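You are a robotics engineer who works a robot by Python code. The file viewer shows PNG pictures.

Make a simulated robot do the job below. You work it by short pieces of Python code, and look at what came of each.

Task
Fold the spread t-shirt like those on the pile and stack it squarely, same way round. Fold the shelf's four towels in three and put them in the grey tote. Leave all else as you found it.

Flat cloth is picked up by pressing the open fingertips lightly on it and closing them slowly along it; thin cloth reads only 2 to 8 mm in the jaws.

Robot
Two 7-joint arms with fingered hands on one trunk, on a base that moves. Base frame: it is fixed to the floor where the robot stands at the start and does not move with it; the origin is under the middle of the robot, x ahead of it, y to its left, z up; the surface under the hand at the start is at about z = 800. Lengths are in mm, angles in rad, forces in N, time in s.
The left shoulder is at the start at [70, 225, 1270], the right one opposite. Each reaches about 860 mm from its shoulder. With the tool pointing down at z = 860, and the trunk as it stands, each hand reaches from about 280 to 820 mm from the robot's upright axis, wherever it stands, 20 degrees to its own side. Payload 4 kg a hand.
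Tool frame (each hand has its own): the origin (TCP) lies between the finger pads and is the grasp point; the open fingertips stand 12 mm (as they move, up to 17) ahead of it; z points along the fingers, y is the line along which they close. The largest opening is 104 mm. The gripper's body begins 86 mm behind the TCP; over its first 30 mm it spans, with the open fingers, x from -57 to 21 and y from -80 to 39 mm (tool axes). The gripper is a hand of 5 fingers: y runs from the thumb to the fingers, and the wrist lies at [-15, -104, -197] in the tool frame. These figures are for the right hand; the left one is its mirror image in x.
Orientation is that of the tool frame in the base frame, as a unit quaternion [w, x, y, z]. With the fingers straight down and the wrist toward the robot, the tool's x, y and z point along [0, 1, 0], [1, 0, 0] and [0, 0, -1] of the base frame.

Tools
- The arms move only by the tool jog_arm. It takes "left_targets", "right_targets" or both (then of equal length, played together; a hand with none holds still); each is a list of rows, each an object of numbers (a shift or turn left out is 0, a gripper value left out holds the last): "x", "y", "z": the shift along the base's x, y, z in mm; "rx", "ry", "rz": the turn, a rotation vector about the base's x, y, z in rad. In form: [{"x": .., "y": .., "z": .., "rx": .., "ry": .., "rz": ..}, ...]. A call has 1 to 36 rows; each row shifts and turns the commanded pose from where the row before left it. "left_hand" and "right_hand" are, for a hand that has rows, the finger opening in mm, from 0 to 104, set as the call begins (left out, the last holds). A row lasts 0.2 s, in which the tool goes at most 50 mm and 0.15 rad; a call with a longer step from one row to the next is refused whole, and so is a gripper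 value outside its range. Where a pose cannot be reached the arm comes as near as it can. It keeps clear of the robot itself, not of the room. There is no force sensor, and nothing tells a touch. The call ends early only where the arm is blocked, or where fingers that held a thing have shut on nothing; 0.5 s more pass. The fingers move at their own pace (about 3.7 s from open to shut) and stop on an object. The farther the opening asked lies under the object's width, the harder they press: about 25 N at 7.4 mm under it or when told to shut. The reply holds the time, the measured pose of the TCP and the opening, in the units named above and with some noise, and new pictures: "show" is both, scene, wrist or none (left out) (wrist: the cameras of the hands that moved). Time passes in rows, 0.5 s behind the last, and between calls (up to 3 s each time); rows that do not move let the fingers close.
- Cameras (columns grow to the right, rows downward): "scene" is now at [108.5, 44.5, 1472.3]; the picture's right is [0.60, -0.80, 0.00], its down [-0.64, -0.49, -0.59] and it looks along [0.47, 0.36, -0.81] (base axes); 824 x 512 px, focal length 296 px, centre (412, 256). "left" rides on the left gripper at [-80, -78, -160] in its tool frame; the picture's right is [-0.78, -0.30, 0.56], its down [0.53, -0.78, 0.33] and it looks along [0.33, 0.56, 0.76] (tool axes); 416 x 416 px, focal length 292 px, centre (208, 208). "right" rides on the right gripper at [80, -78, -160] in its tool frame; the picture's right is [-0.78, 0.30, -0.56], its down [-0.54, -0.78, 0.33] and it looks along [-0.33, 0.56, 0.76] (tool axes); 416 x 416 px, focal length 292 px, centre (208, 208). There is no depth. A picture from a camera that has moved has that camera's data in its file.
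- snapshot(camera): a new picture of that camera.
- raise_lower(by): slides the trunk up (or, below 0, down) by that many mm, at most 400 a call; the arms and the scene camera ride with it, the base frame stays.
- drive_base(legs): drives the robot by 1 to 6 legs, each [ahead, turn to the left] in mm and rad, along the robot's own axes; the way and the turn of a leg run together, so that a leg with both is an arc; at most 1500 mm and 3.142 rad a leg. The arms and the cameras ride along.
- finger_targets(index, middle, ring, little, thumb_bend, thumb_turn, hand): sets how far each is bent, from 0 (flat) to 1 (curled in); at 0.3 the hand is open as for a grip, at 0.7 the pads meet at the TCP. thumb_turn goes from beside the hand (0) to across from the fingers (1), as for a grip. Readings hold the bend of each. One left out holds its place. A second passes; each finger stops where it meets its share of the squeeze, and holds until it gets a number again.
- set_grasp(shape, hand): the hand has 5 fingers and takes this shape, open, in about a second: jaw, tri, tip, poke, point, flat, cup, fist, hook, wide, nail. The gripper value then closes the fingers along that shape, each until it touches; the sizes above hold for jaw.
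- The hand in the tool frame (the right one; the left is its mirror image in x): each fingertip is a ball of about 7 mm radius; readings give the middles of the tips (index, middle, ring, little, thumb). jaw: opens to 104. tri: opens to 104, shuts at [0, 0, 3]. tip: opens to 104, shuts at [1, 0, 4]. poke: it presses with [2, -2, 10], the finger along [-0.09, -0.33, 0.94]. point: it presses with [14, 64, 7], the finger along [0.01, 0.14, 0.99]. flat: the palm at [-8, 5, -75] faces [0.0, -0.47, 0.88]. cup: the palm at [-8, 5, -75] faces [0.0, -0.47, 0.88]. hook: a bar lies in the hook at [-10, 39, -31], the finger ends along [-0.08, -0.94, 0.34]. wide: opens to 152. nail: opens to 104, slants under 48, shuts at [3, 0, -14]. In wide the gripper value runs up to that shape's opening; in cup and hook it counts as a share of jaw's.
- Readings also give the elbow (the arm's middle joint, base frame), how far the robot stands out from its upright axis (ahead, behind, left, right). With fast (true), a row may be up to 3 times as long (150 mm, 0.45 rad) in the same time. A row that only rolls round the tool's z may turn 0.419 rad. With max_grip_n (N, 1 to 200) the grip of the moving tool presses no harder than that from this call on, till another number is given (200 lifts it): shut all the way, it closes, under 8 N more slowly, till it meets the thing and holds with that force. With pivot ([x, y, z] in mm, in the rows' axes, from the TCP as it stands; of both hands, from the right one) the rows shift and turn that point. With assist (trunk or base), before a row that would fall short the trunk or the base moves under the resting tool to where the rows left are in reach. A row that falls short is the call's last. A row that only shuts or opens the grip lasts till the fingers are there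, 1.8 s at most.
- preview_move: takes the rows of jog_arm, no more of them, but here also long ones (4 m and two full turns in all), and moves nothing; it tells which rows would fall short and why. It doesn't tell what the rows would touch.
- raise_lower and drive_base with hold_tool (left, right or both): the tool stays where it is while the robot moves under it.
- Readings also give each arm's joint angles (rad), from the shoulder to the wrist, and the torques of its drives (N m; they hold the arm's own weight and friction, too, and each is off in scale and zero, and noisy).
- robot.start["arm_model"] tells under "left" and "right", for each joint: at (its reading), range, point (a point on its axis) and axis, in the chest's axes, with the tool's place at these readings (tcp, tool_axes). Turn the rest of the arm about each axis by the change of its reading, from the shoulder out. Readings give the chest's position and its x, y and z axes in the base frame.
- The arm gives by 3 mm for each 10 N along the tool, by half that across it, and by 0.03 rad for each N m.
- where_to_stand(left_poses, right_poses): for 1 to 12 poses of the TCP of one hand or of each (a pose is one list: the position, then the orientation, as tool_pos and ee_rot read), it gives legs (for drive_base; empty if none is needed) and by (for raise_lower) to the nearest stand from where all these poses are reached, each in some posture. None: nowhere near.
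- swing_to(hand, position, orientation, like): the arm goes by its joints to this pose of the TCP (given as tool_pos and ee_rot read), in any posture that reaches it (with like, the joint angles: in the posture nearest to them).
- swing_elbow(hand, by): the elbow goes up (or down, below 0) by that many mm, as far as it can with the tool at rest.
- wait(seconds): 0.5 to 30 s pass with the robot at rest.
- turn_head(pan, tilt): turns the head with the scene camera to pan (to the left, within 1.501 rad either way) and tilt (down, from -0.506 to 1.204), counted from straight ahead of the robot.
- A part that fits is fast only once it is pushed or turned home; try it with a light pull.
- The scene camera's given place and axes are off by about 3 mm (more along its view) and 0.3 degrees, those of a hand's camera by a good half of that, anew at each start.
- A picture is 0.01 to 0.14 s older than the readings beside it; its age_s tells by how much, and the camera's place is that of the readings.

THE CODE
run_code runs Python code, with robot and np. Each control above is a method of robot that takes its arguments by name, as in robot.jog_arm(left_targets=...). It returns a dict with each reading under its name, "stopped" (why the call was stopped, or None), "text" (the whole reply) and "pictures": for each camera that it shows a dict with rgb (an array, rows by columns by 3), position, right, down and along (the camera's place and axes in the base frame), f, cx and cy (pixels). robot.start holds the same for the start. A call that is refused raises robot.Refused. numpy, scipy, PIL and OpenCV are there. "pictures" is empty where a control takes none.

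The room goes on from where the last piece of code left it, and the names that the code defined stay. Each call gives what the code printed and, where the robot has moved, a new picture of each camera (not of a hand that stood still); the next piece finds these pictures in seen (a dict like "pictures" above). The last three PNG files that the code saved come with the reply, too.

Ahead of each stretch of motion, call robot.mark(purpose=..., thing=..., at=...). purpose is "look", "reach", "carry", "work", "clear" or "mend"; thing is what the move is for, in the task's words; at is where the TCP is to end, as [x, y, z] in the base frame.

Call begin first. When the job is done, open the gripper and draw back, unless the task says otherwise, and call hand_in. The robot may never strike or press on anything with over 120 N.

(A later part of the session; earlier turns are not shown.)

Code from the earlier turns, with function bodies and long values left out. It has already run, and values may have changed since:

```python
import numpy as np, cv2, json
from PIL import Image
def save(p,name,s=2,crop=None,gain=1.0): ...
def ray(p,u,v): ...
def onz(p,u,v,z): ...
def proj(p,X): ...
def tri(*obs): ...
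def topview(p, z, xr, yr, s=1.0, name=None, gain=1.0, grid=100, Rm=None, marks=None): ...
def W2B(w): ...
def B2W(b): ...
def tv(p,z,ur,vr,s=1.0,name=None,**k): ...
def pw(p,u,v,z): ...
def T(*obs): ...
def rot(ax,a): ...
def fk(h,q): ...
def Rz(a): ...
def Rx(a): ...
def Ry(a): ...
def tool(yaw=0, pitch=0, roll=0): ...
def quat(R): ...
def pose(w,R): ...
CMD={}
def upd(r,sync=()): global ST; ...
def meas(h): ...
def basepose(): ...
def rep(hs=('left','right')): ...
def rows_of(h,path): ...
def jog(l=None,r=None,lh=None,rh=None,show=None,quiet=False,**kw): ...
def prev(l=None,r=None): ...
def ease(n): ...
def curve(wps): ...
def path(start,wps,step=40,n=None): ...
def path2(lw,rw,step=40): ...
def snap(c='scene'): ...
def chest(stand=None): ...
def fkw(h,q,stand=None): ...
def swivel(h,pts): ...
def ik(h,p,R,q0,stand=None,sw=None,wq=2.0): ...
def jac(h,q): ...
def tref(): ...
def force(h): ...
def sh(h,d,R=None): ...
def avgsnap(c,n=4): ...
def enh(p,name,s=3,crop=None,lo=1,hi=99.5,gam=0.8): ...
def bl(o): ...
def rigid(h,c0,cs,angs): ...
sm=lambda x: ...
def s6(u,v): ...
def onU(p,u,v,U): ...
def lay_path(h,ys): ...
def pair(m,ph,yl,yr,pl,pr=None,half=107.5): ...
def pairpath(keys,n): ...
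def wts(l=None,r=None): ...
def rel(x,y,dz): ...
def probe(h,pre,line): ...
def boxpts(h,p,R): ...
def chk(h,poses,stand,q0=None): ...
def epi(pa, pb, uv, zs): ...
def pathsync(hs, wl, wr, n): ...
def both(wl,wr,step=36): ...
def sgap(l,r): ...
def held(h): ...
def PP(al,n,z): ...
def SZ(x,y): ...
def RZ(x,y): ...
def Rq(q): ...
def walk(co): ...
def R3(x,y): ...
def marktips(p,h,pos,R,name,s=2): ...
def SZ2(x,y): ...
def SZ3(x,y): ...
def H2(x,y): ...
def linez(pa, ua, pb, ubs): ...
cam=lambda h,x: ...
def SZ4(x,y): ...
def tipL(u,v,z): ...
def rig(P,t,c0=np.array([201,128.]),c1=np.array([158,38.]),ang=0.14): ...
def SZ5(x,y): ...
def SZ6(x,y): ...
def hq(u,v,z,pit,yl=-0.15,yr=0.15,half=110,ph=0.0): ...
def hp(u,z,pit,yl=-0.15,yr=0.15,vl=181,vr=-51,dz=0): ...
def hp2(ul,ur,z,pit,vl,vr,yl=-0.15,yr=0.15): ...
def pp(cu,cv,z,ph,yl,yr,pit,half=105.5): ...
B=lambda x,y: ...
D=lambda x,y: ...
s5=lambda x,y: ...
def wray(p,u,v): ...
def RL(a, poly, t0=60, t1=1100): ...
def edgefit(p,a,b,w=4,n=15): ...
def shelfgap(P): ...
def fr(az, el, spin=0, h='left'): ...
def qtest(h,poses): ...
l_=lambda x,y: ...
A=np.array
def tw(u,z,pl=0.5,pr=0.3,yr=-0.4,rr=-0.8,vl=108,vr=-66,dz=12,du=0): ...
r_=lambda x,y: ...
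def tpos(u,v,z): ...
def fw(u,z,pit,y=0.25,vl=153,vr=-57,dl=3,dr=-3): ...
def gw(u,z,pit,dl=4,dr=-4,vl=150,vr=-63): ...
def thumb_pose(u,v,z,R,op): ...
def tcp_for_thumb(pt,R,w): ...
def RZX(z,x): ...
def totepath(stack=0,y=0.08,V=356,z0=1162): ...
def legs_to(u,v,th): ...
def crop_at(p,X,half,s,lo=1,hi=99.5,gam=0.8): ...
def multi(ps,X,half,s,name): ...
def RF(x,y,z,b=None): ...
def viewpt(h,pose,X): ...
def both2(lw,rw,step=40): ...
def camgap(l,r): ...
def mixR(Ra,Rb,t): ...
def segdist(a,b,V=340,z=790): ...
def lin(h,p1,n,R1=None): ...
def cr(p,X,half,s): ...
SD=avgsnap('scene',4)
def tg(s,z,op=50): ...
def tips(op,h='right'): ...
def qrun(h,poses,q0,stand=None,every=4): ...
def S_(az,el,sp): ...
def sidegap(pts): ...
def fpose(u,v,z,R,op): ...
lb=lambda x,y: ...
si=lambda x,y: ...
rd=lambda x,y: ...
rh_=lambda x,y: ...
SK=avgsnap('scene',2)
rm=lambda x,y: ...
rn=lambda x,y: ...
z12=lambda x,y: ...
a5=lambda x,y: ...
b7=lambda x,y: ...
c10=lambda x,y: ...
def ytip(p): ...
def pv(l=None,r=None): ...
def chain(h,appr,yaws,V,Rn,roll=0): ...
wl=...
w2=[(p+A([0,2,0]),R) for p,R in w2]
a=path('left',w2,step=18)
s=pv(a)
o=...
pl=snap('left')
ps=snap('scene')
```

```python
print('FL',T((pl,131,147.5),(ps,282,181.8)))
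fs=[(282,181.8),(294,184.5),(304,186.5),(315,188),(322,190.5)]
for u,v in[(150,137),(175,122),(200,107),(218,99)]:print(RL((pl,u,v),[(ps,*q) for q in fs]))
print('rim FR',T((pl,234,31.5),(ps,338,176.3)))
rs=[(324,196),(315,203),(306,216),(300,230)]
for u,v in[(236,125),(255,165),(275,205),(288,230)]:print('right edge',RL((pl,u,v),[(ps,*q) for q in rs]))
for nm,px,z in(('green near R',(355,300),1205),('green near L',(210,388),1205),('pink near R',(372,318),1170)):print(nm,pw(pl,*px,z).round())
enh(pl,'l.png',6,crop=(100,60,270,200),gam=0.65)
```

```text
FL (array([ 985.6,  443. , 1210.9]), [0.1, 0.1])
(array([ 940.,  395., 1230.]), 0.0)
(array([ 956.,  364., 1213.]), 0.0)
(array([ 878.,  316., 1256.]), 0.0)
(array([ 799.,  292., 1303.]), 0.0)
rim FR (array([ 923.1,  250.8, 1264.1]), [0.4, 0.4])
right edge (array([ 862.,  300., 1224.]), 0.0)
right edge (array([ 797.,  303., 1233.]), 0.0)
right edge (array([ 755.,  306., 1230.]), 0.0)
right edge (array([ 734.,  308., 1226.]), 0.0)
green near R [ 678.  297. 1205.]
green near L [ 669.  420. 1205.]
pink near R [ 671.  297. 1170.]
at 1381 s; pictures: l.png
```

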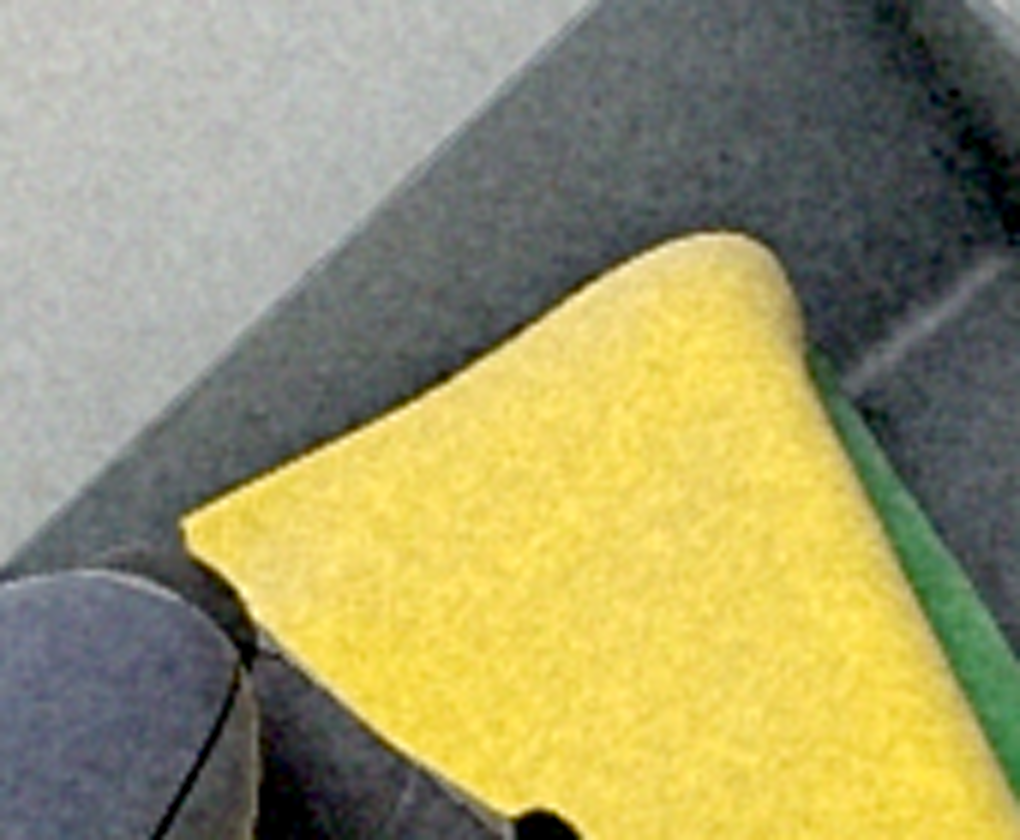

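```python
Re=CMD['left'][1]
o=jog(l=lin('left',[715,354,1256],3),quiet=True)
robot.mark(purpose='clear',thing='folded yellow towel in the tote',at=list(W2B([715,345,1372])))
o=jog(l=[CMD['left']]*2,lh=34,quiet=True)
pl0=snap('left');enh(pl0,'l0.png',2,gam=0.65)
a=path('left',[(A([712,354,1285.]),Re),(A([714,353,1320.]),Re),(A([724,350,1372.]),tool(-.04,.1))],step=22)
o=jog(l=a)
pl=snap('left'); ps=snap('scene');enh(pl,'l.png',2,gam=0.65);save(ps,'s.png',5,crop=(190,100,390,290))
```

```text
t 1385.0 stop None base [5.876e+01 2.971e+01 2.000e-02] chest z 1438.0
  left [ 723.4  349.5 1372.8] err [-0.6 -0.5  0.8] [ 0.    -0.002 -0.   ] w 33.8 elb [ 382.  433. 1347.] q [ 1.18  0.58 -0.42  1.44  0.72 -1.64  0.22] tq [16.3  2.3  4.1  3.7 -0.3  1.  -0. ]
at 1385 s; pictures: scene, left, l0.png, l.png, s.png
```

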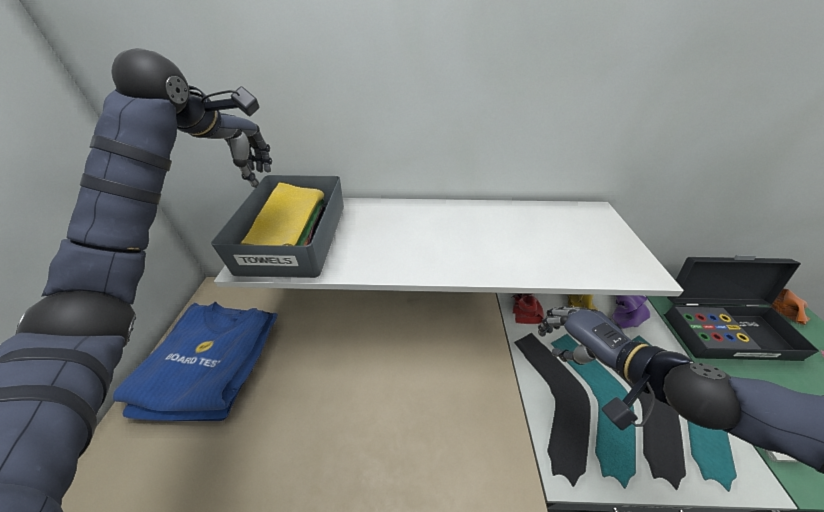

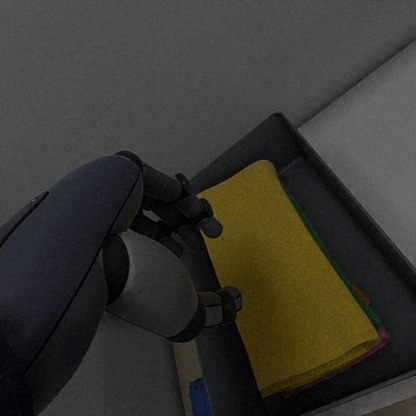

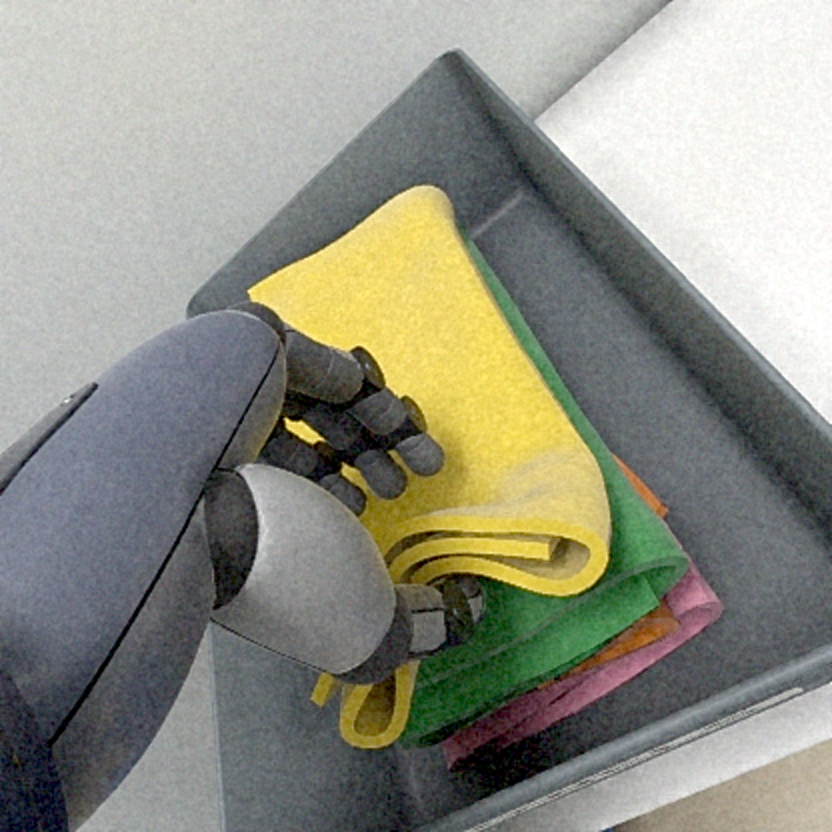

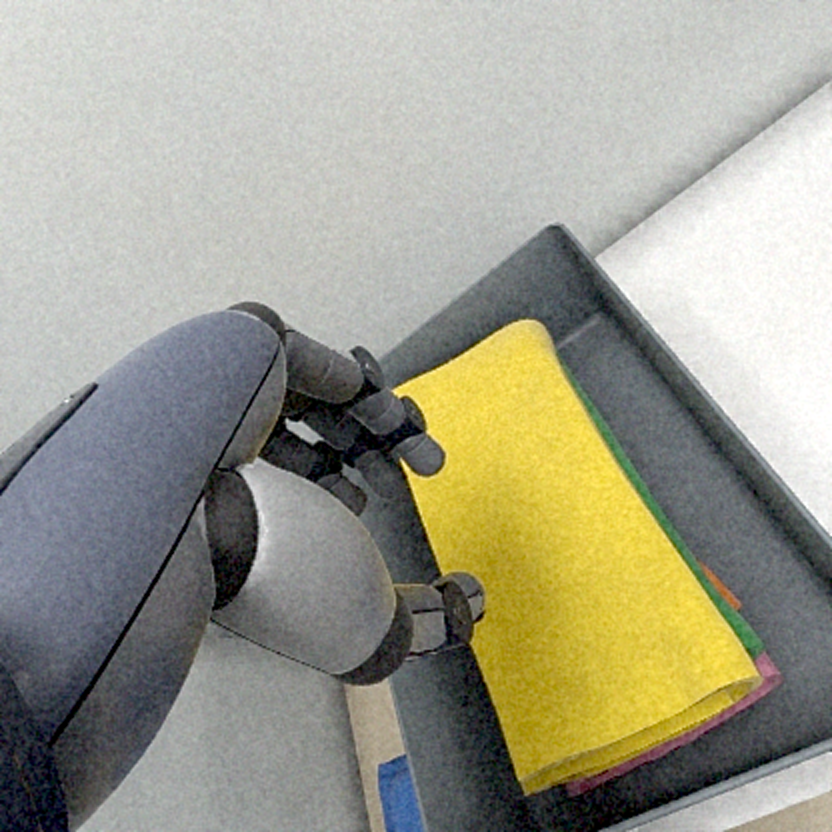

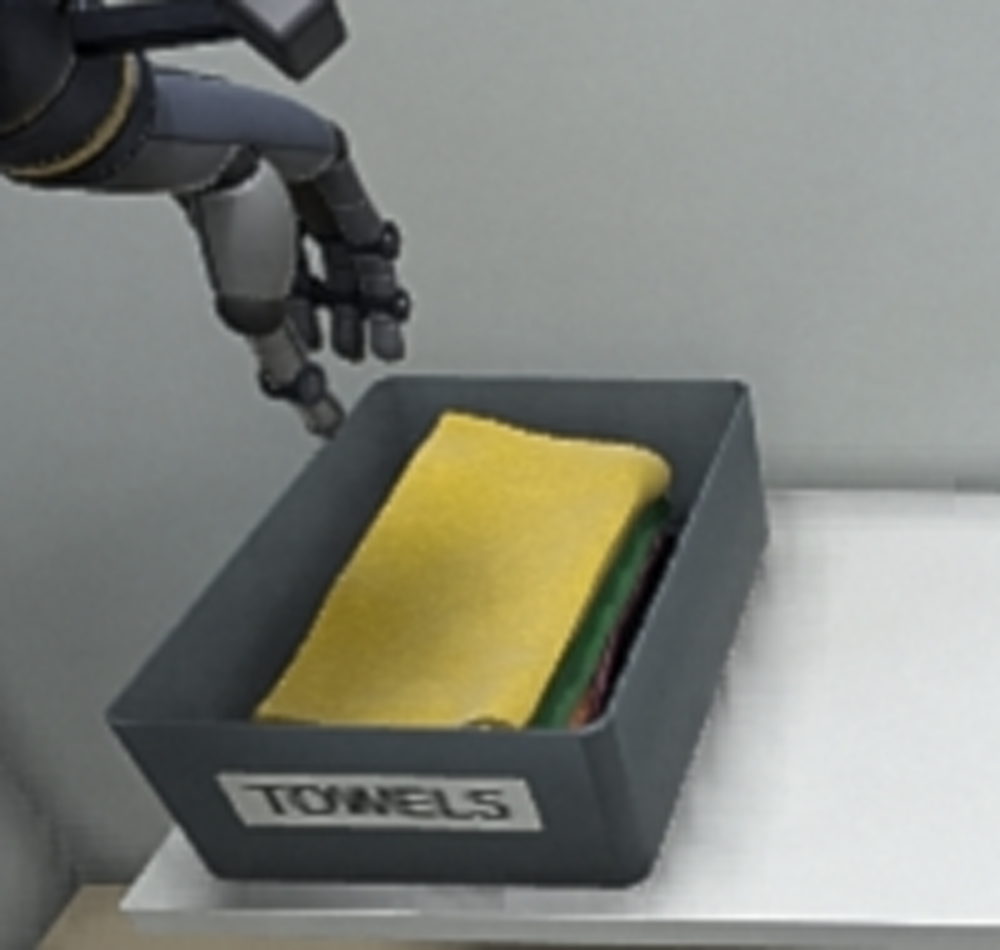

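```python
ps=avgsnap('scene',6);save(ps,'s.png',6,crop=(105,285,290,435),gain=1.5)
tv(ps,850,(380,900),(380,880),2,'tv.png')
import glob,os
fs=sorted(glob.glob('*.png'),key=os.path.getmtime);print(len(fs),fs[:60])
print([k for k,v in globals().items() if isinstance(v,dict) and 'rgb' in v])
```

```text
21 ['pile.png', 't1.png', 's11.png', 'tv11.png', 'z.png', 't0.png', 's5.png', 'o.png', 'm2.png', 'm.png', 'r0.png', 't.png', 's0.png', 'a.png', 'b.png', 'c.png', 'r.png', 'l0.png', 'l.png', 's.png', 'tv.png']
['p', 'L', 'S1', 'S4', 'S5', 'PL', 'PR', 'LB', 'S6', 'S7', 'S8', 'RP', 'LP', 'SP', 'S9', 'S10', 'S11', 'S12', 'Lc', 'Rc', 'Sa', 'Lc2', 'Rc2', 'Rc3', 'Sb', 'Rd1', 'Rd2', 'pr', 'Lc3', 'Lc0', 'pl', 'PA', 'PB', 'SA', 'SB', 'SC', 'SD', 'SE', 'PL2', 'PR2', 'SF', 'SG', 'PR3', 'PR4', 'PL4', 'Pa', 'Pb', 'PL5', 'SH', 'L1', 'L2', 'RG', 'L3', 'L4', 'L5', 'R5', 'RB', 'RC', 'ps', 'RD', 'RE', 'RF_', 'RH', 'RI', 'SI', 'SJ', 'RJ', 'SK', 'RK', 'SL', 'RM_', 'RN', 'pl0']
at 1385 s; pictures: s.png, tv.png
```

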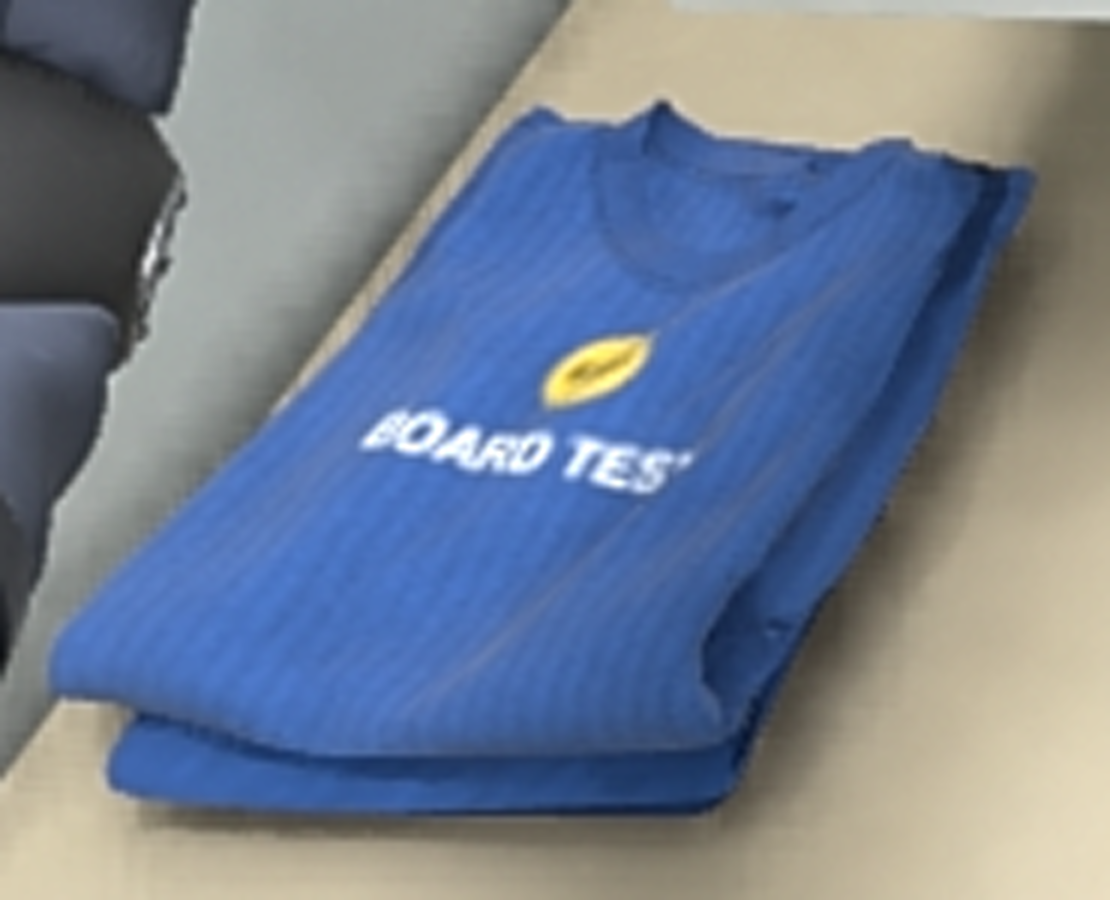

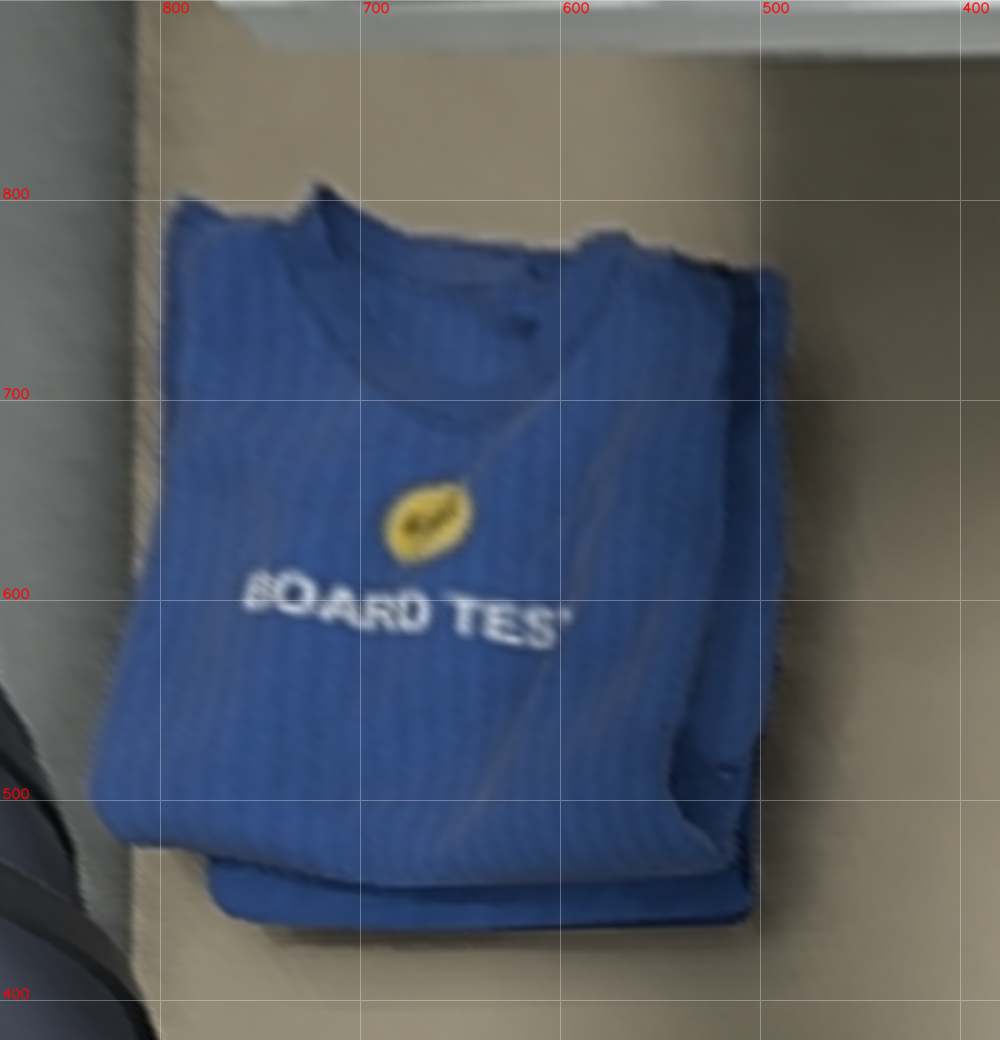

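```python
p0s=robot.start['pictures']['scene']
Image.fromarray(p0s['rgb']).save('start.png')
tv(p0s,835,(380,900),(380,880),2,'tv0.png')
Image.open('pile.png').save('pile_c.png')
for k in ('S1','S4','S5','S6','S7','S8','S9','S10','S11','S12','SP','Sa','Sb','SA','SB','SC','SD','SE','SF','SG','SH','SI','SJ','SK','SL'):
    print(k,B2W(globals()[k]['position']).round(),end='; ')
```

```text
S1 [1.000e+00 2.500e+01 1.444e+03]; S4 [ 119.   10. 1468.]; S5 [ 120.   10. 1581.]; S6 [ 183.  147. 1411.]; S7 [ 183.  147. 1293.]; S8 [ -70.   -2. 1397.]; S9 [ -70.   -2. 1396.]; S10 [ 200.   16. 1397.]; S11 [ 200.   16. 1397.]; S12 [ 129.   18. 1397.]; SP [ 183.  147. 1294.]; Sa [ 198.   16. 1397.]; Sb [ 124.   15. 1398.]; SA [ 209.  142. 1657.]; SB [  77.   26. 1655.]; SC [  77.   26. 1655.]; SD [ -74.   24. 1457.]; SE [ -73.   24. 1655.]; SF [  35.   25. 1633.]; SG [ 176.   26. 1633.]; SH [1.000e+00 2.500e+01 1.444e+03]; SI [ 186.   27. 1656.]; SJ [ 186.   27. 1655.]; SK [ -77.   24. 1655.]; SL [ 191.   28. 1655.];
at 1385 s; pictures: start.png, tv0.png, pile_c.png
```

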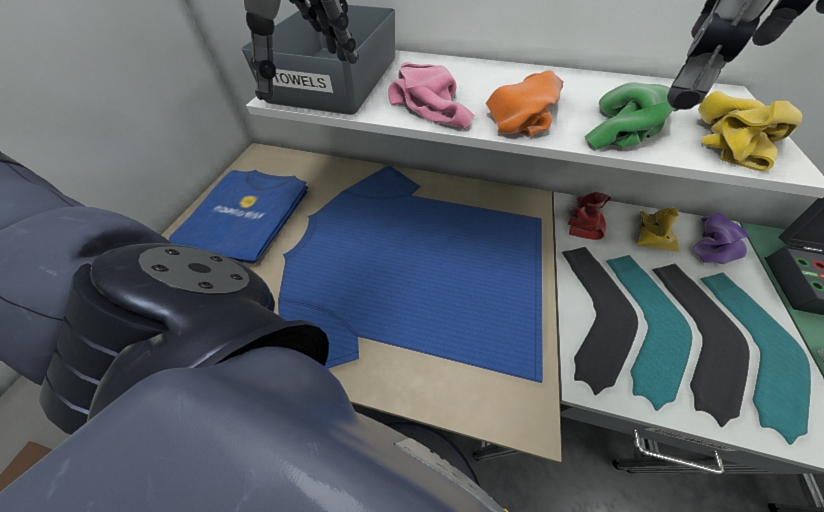

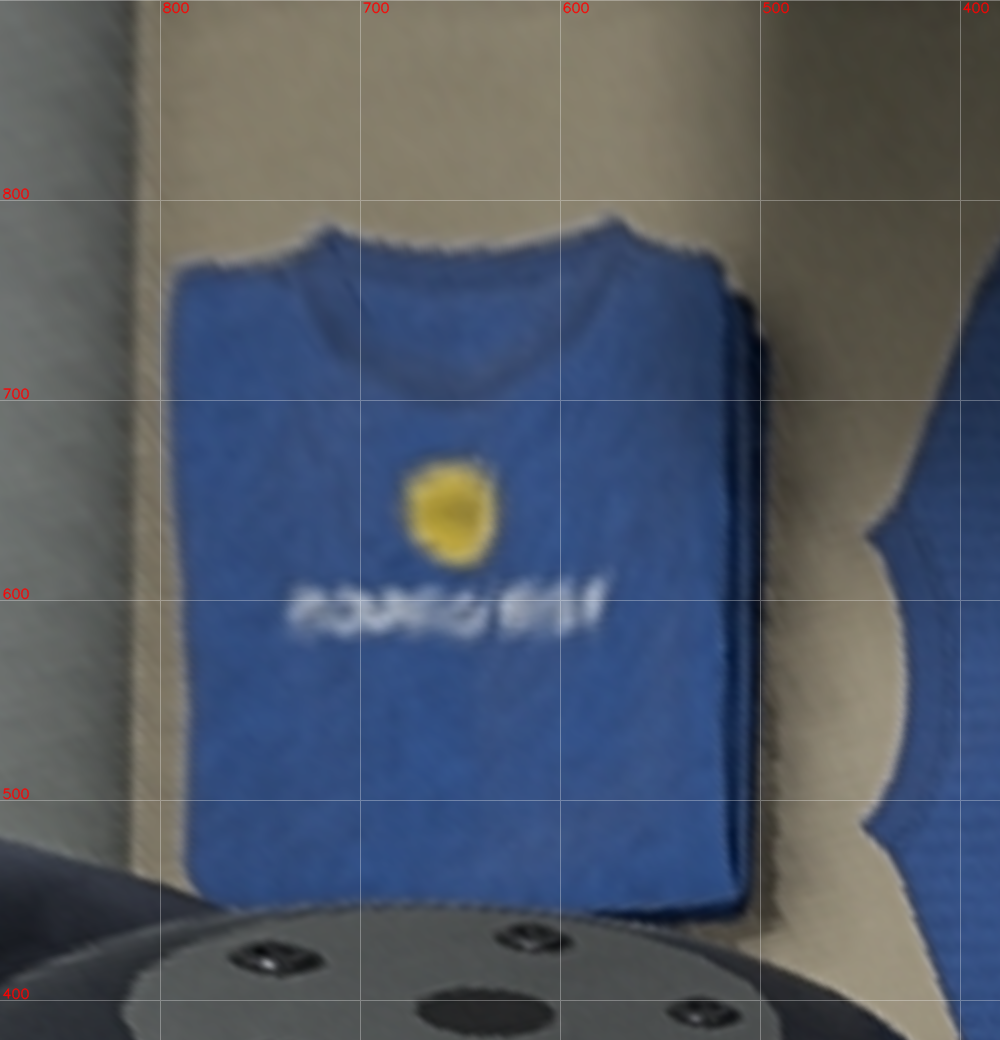

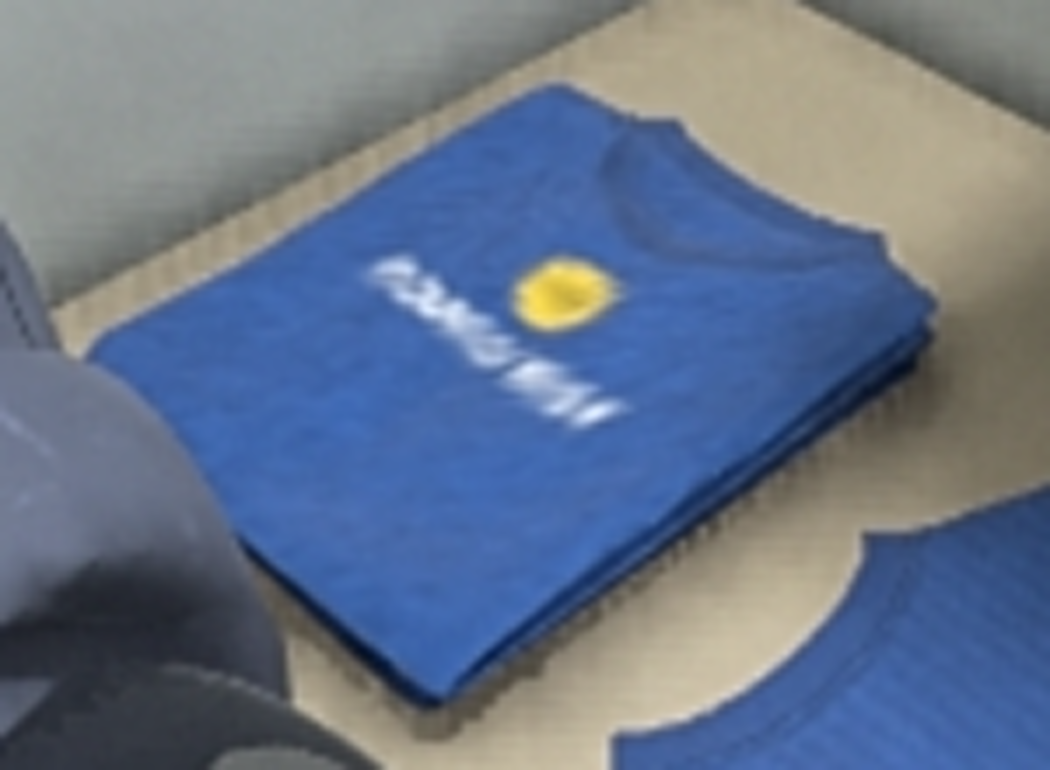

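```python
save(SD,'a.png',6,crop=(125,195,300,310),gain=1.6)
save(SK,'b.png',6,crop=(160,235,315,345),gain=1.6)
save(ps,'c.png',6,crop=(105,285,290,435),gain=1.6)
print(B2W(ps['position']))
```

```text
[ 188.70734649   30.59064205 1655.        ]
at 1385 s; pictures: a.png, b.png, c.png
```

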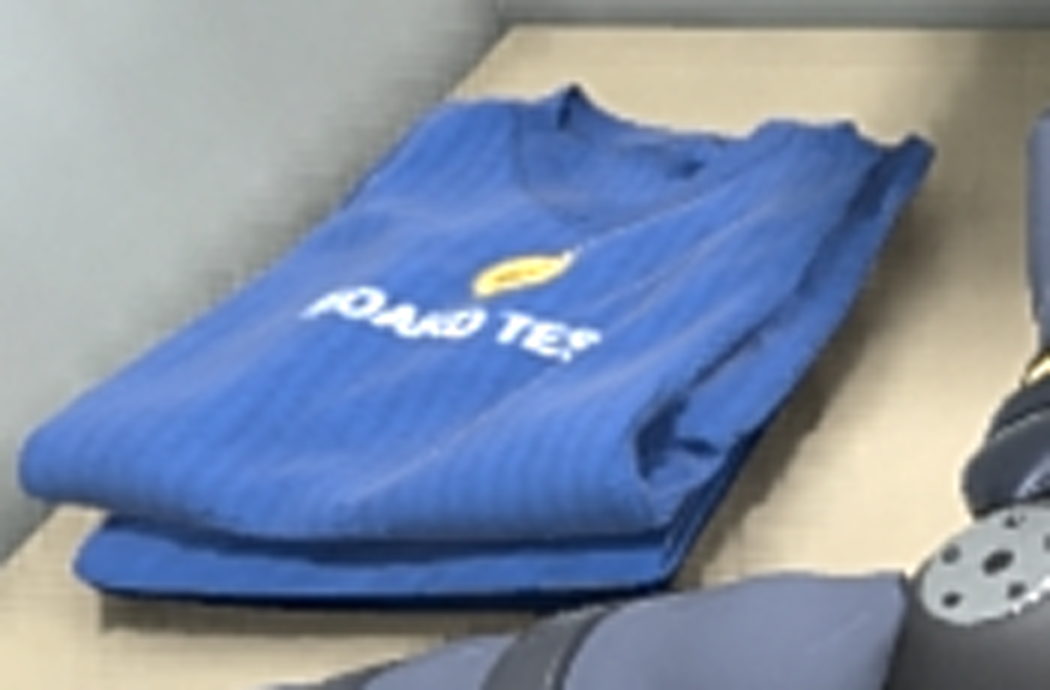

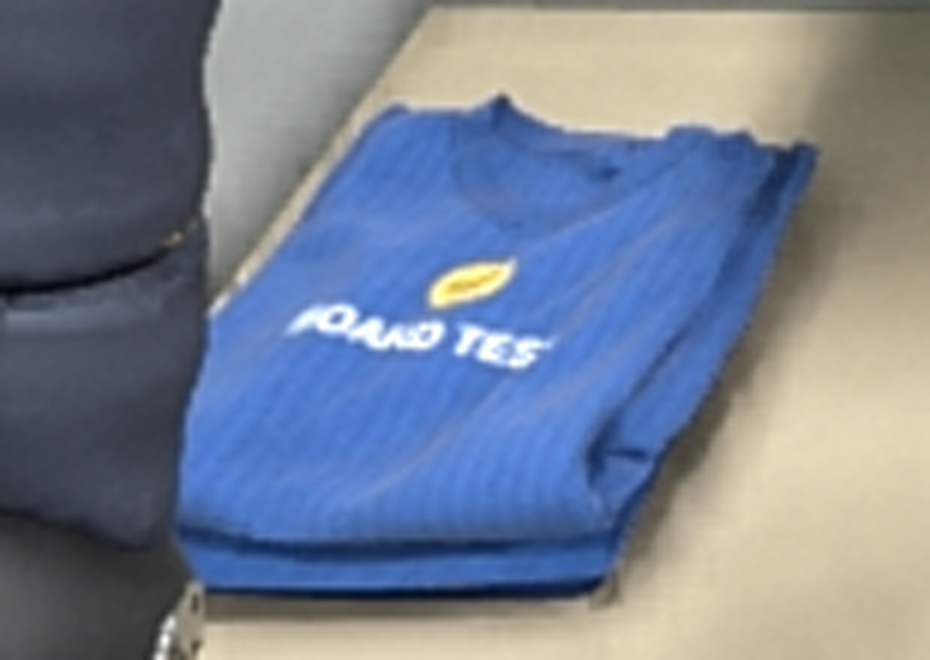

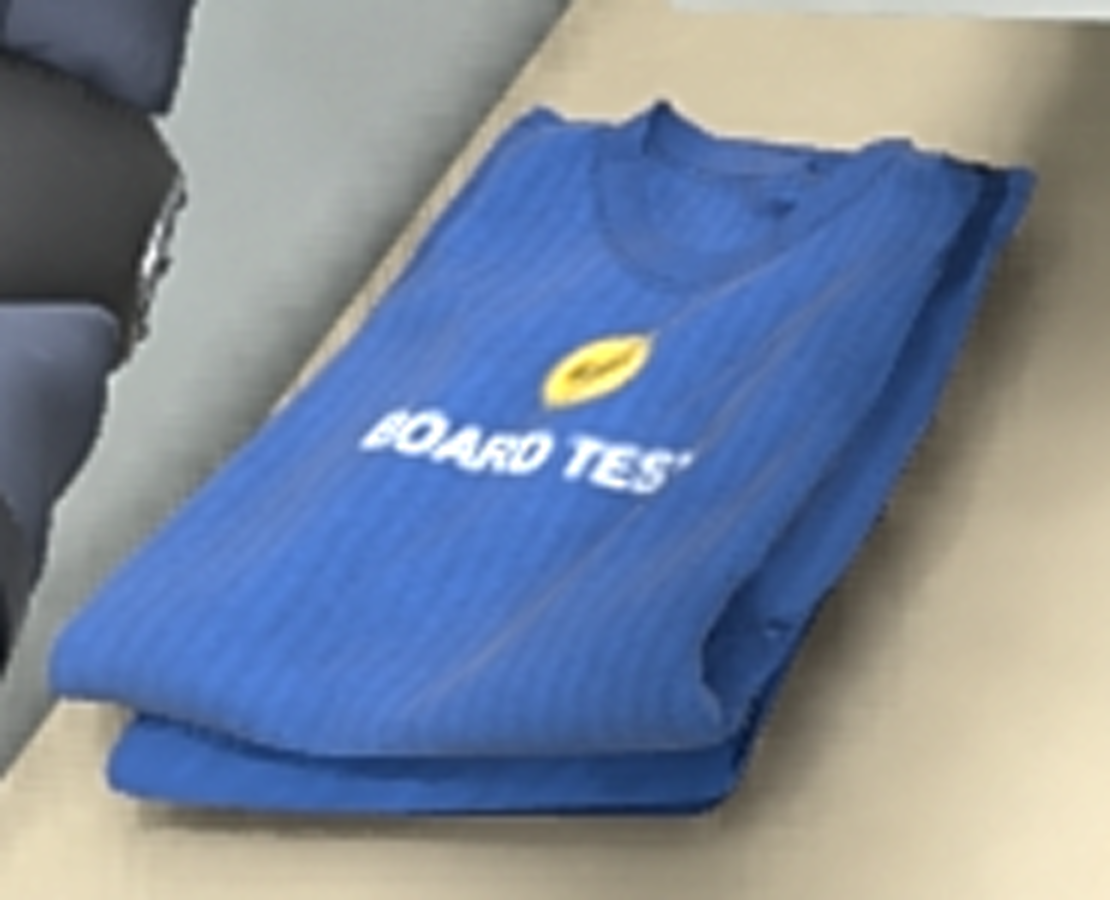

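```python
fa=lambda x,y:(SD,125+x/6-.42,195+y/6-.42)
fc=lambda x,y:(ps,105+x/6-.42,285+y/6-.42)
for nm,A_,C_ in[('lower half far right',(930,145),(1033,175)),('upper far right',(880,148),(978,170)),('collar L',(573,87),(662,102)),('collar R',(775,122),(893,142)),('far left',(445,100),(537,108)),
 ('logo',(520,275),(597,372)),('near left',(22,470),(52,672)),('near right',(668,525),(733,735)),('pile near left',(77,572),(108,775)),('pile near right',(662,580),(728,793)),('right crease',(710,447),(778,629)),('hump right',(635,440),(703,660))]:
    print(nm,T(fa(*A_),fc(*C_)))
```

```text
lower half far right (array([760.4, 488.7, 854.1]), [0.5, 0.5])
upper far right (array([768.9, 524.3, 845.7]), [1.3, 1.3])
collar L (array([791.3, 702.3, 872.1]), [0.4, 0.4])
collar R (array([778.7, 579.1, 856.1]), [4.7, 4.7])
far left (array([794.7, 783. , 859.9]), [1.3, 1.3])
logo (array([632. , 656.7, 862.8]), [0.1, 0.1])
near left (array([480.7, 804.3, 872.9]), [1.1, 1.1])
near right (array([471. , 514.9, 848.7]), [1.3, 1.3])
pile near left (array([453.5, 785.5, 833.8]), [1.4, 1.4])
pile near right (array([454.1, 517.3, 829.8]), [1.0, 1.0])
right crease (array([512.5, 510.3, 857.7]), [1.9, 1.9])
hump right (array([486.1, 518.9, 888.8]), [0.3, 0.3])
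at 1385 s; pictures: none, as the robot has not moved
```

```python
wl=[(A([660,335,1372.]),tool(-.1,.2)),(A([585,295,1335.]),tool(-.22,.35)),(A([530,260,1270.]),tool(-.35,.45))]
a=path('left',wl,step=36);s=pv(a);print(len(a),s)
if 'every row' in s:
    robot.mark(purpose='clear',thing='grey tote',at=list(W2B(wl[-1][0])))
    o=jog(l=a,lh=70)
robot.wait(seconds=2)
ps=avgsnap('scene',4);pl=snap('left')
save(ps,'s.png',2);save(ps,'c.png',6,crop=(200,160,360,290),gain=1.3);enh(pl,'l.png',2)
```

```text
9 every row is in reach
t 1387.2 stop None base [5.876e+01 2.971e+01 2.000e-02] chest z 1438.0
  left [ 528.4  259.9 1270.7] err [-1.6 -0.1  0.7] [-0.004 -0.002  0.003] w 71.0 elb [ 173.  484. 1206.] q [ 0.17  0.76  0.01  2.43  0.75 -1.24  0.31] tq [ 7.4  7.5  4.   3.  -0.2  1.  -0. ]
at 1389 s; pictures: scene, left, s.png, c.png, l.png
```

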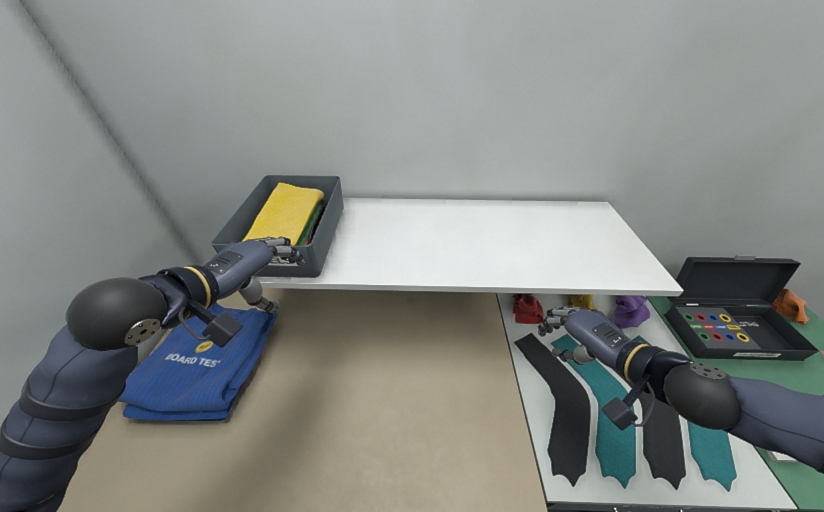

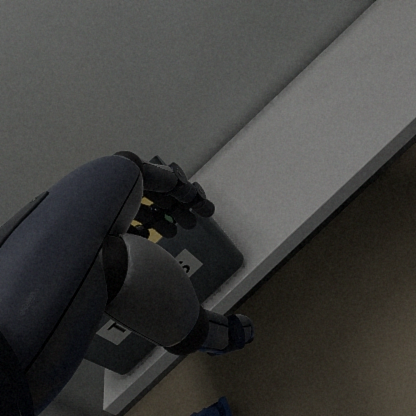

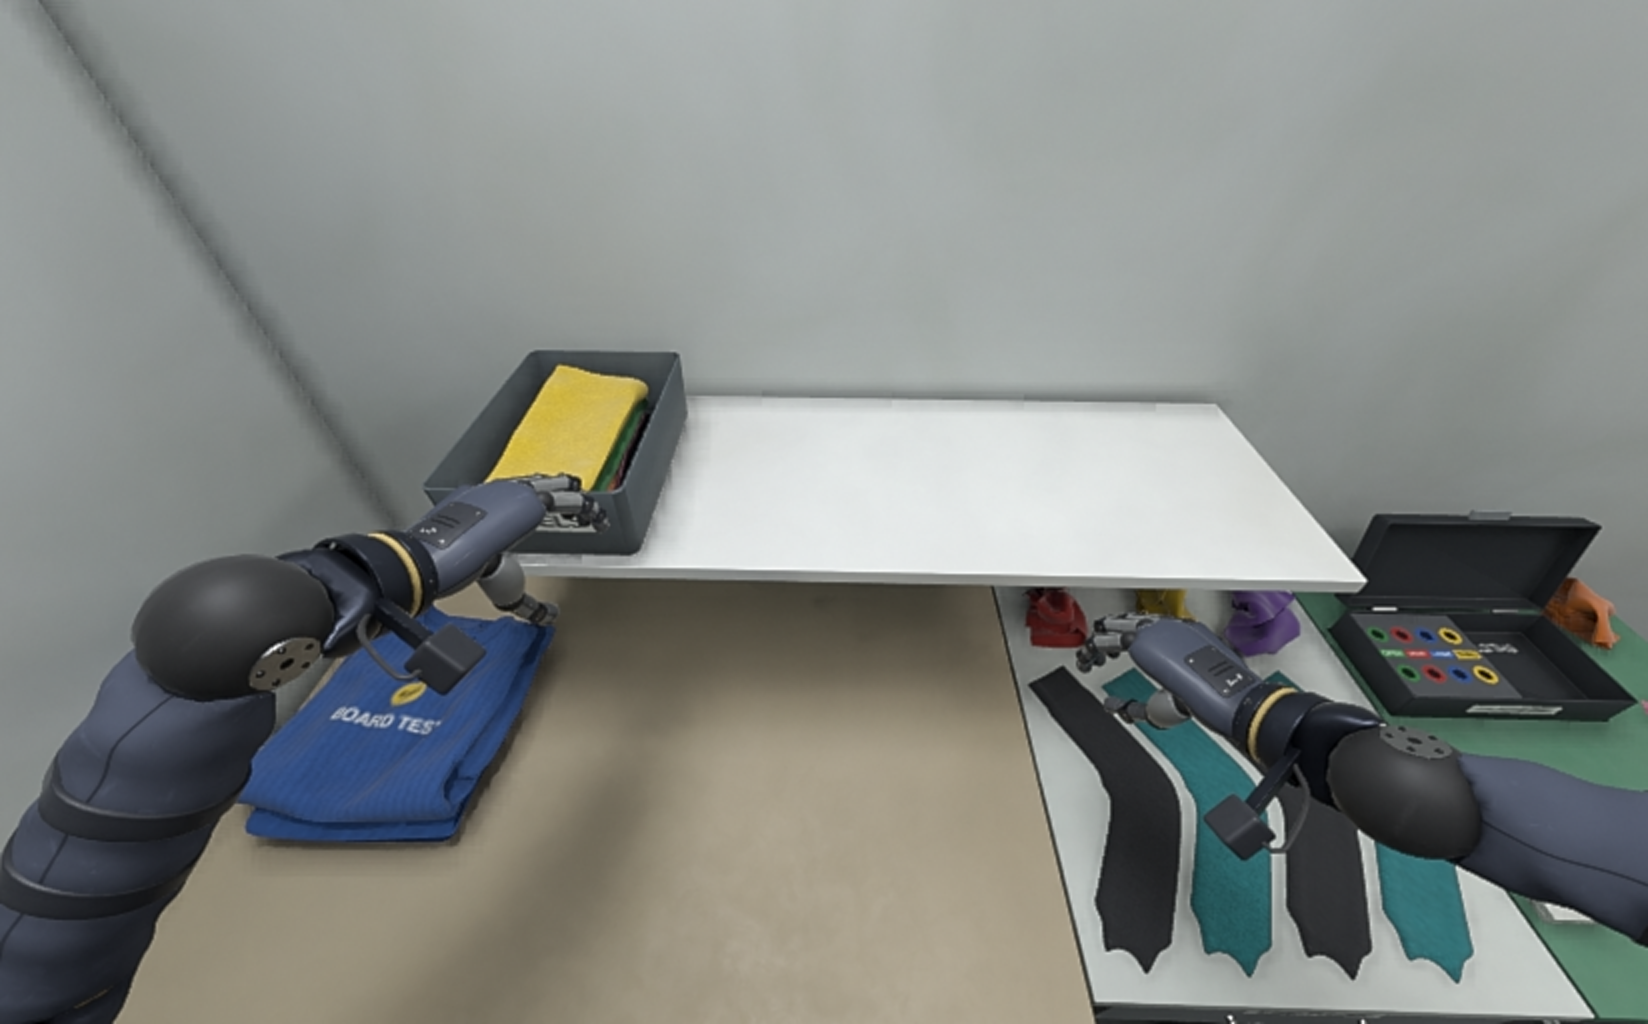

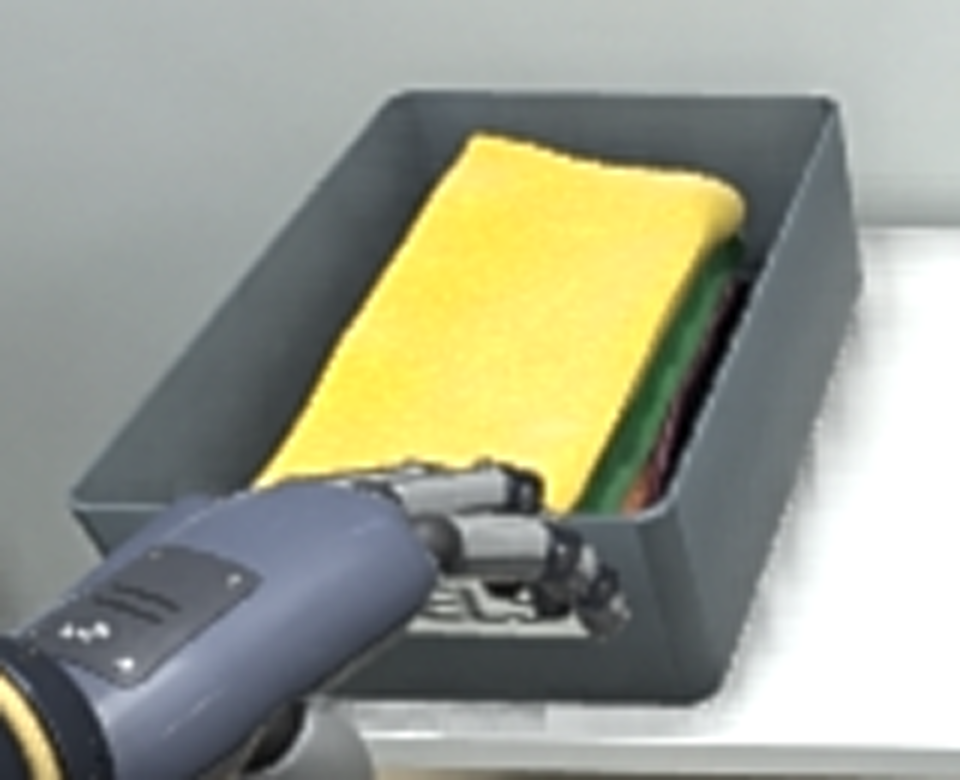

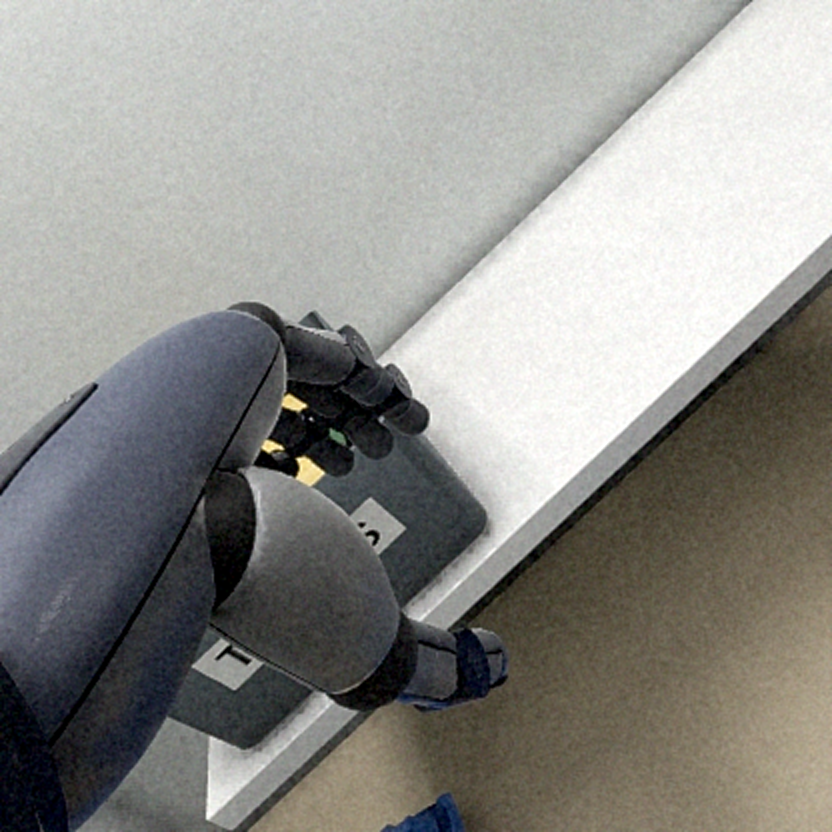

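```python
robot.mark(purpose='clear',thing='table and shelf',at=list(W2B([330,255,1270])))
o=robot.drive_base(legs=[[-200,0]]);upd(o,('left','right'));rep()
ps=avgsnap('scene',4);save(ps,'s.png',2)
tv(ps,1159,(560,1000),(150,560),2,'a.png');tv(p0s,1159,(560,1000),(150,560),2,'b.png')
```

```text
t 1391.4 stop None base [-1.5044e+02  2.2840e+01  3.0000e-02] chest z 1438.0
  left [ 326.4  254.8 1271.1] err [0. 0. 0.] [0. 0. 0.] w 71.0 elb [ -27.  478. 1207.] q [ 0.17  0.76  0.    2.43  0.76 -1.24  0.31] tq [ 6.5  7.4  3.8  3.3 -0.4  1.1 -0. ]
  right [ 300.1 -232.7 1149.2] err [0. 0. 0.] [0. 0. 0.] w 25.9 elb [ -43. -530. 1418.] q [ 0.31  1.54 -0.92  2.32 -0.17 -0.4   1.47] tq [ 4.8  8.7  6.3  2.  -0.4  0.1 -0.1]
at 1391 s; pictures: scene, right, left, s.png, a.png, b.png
```

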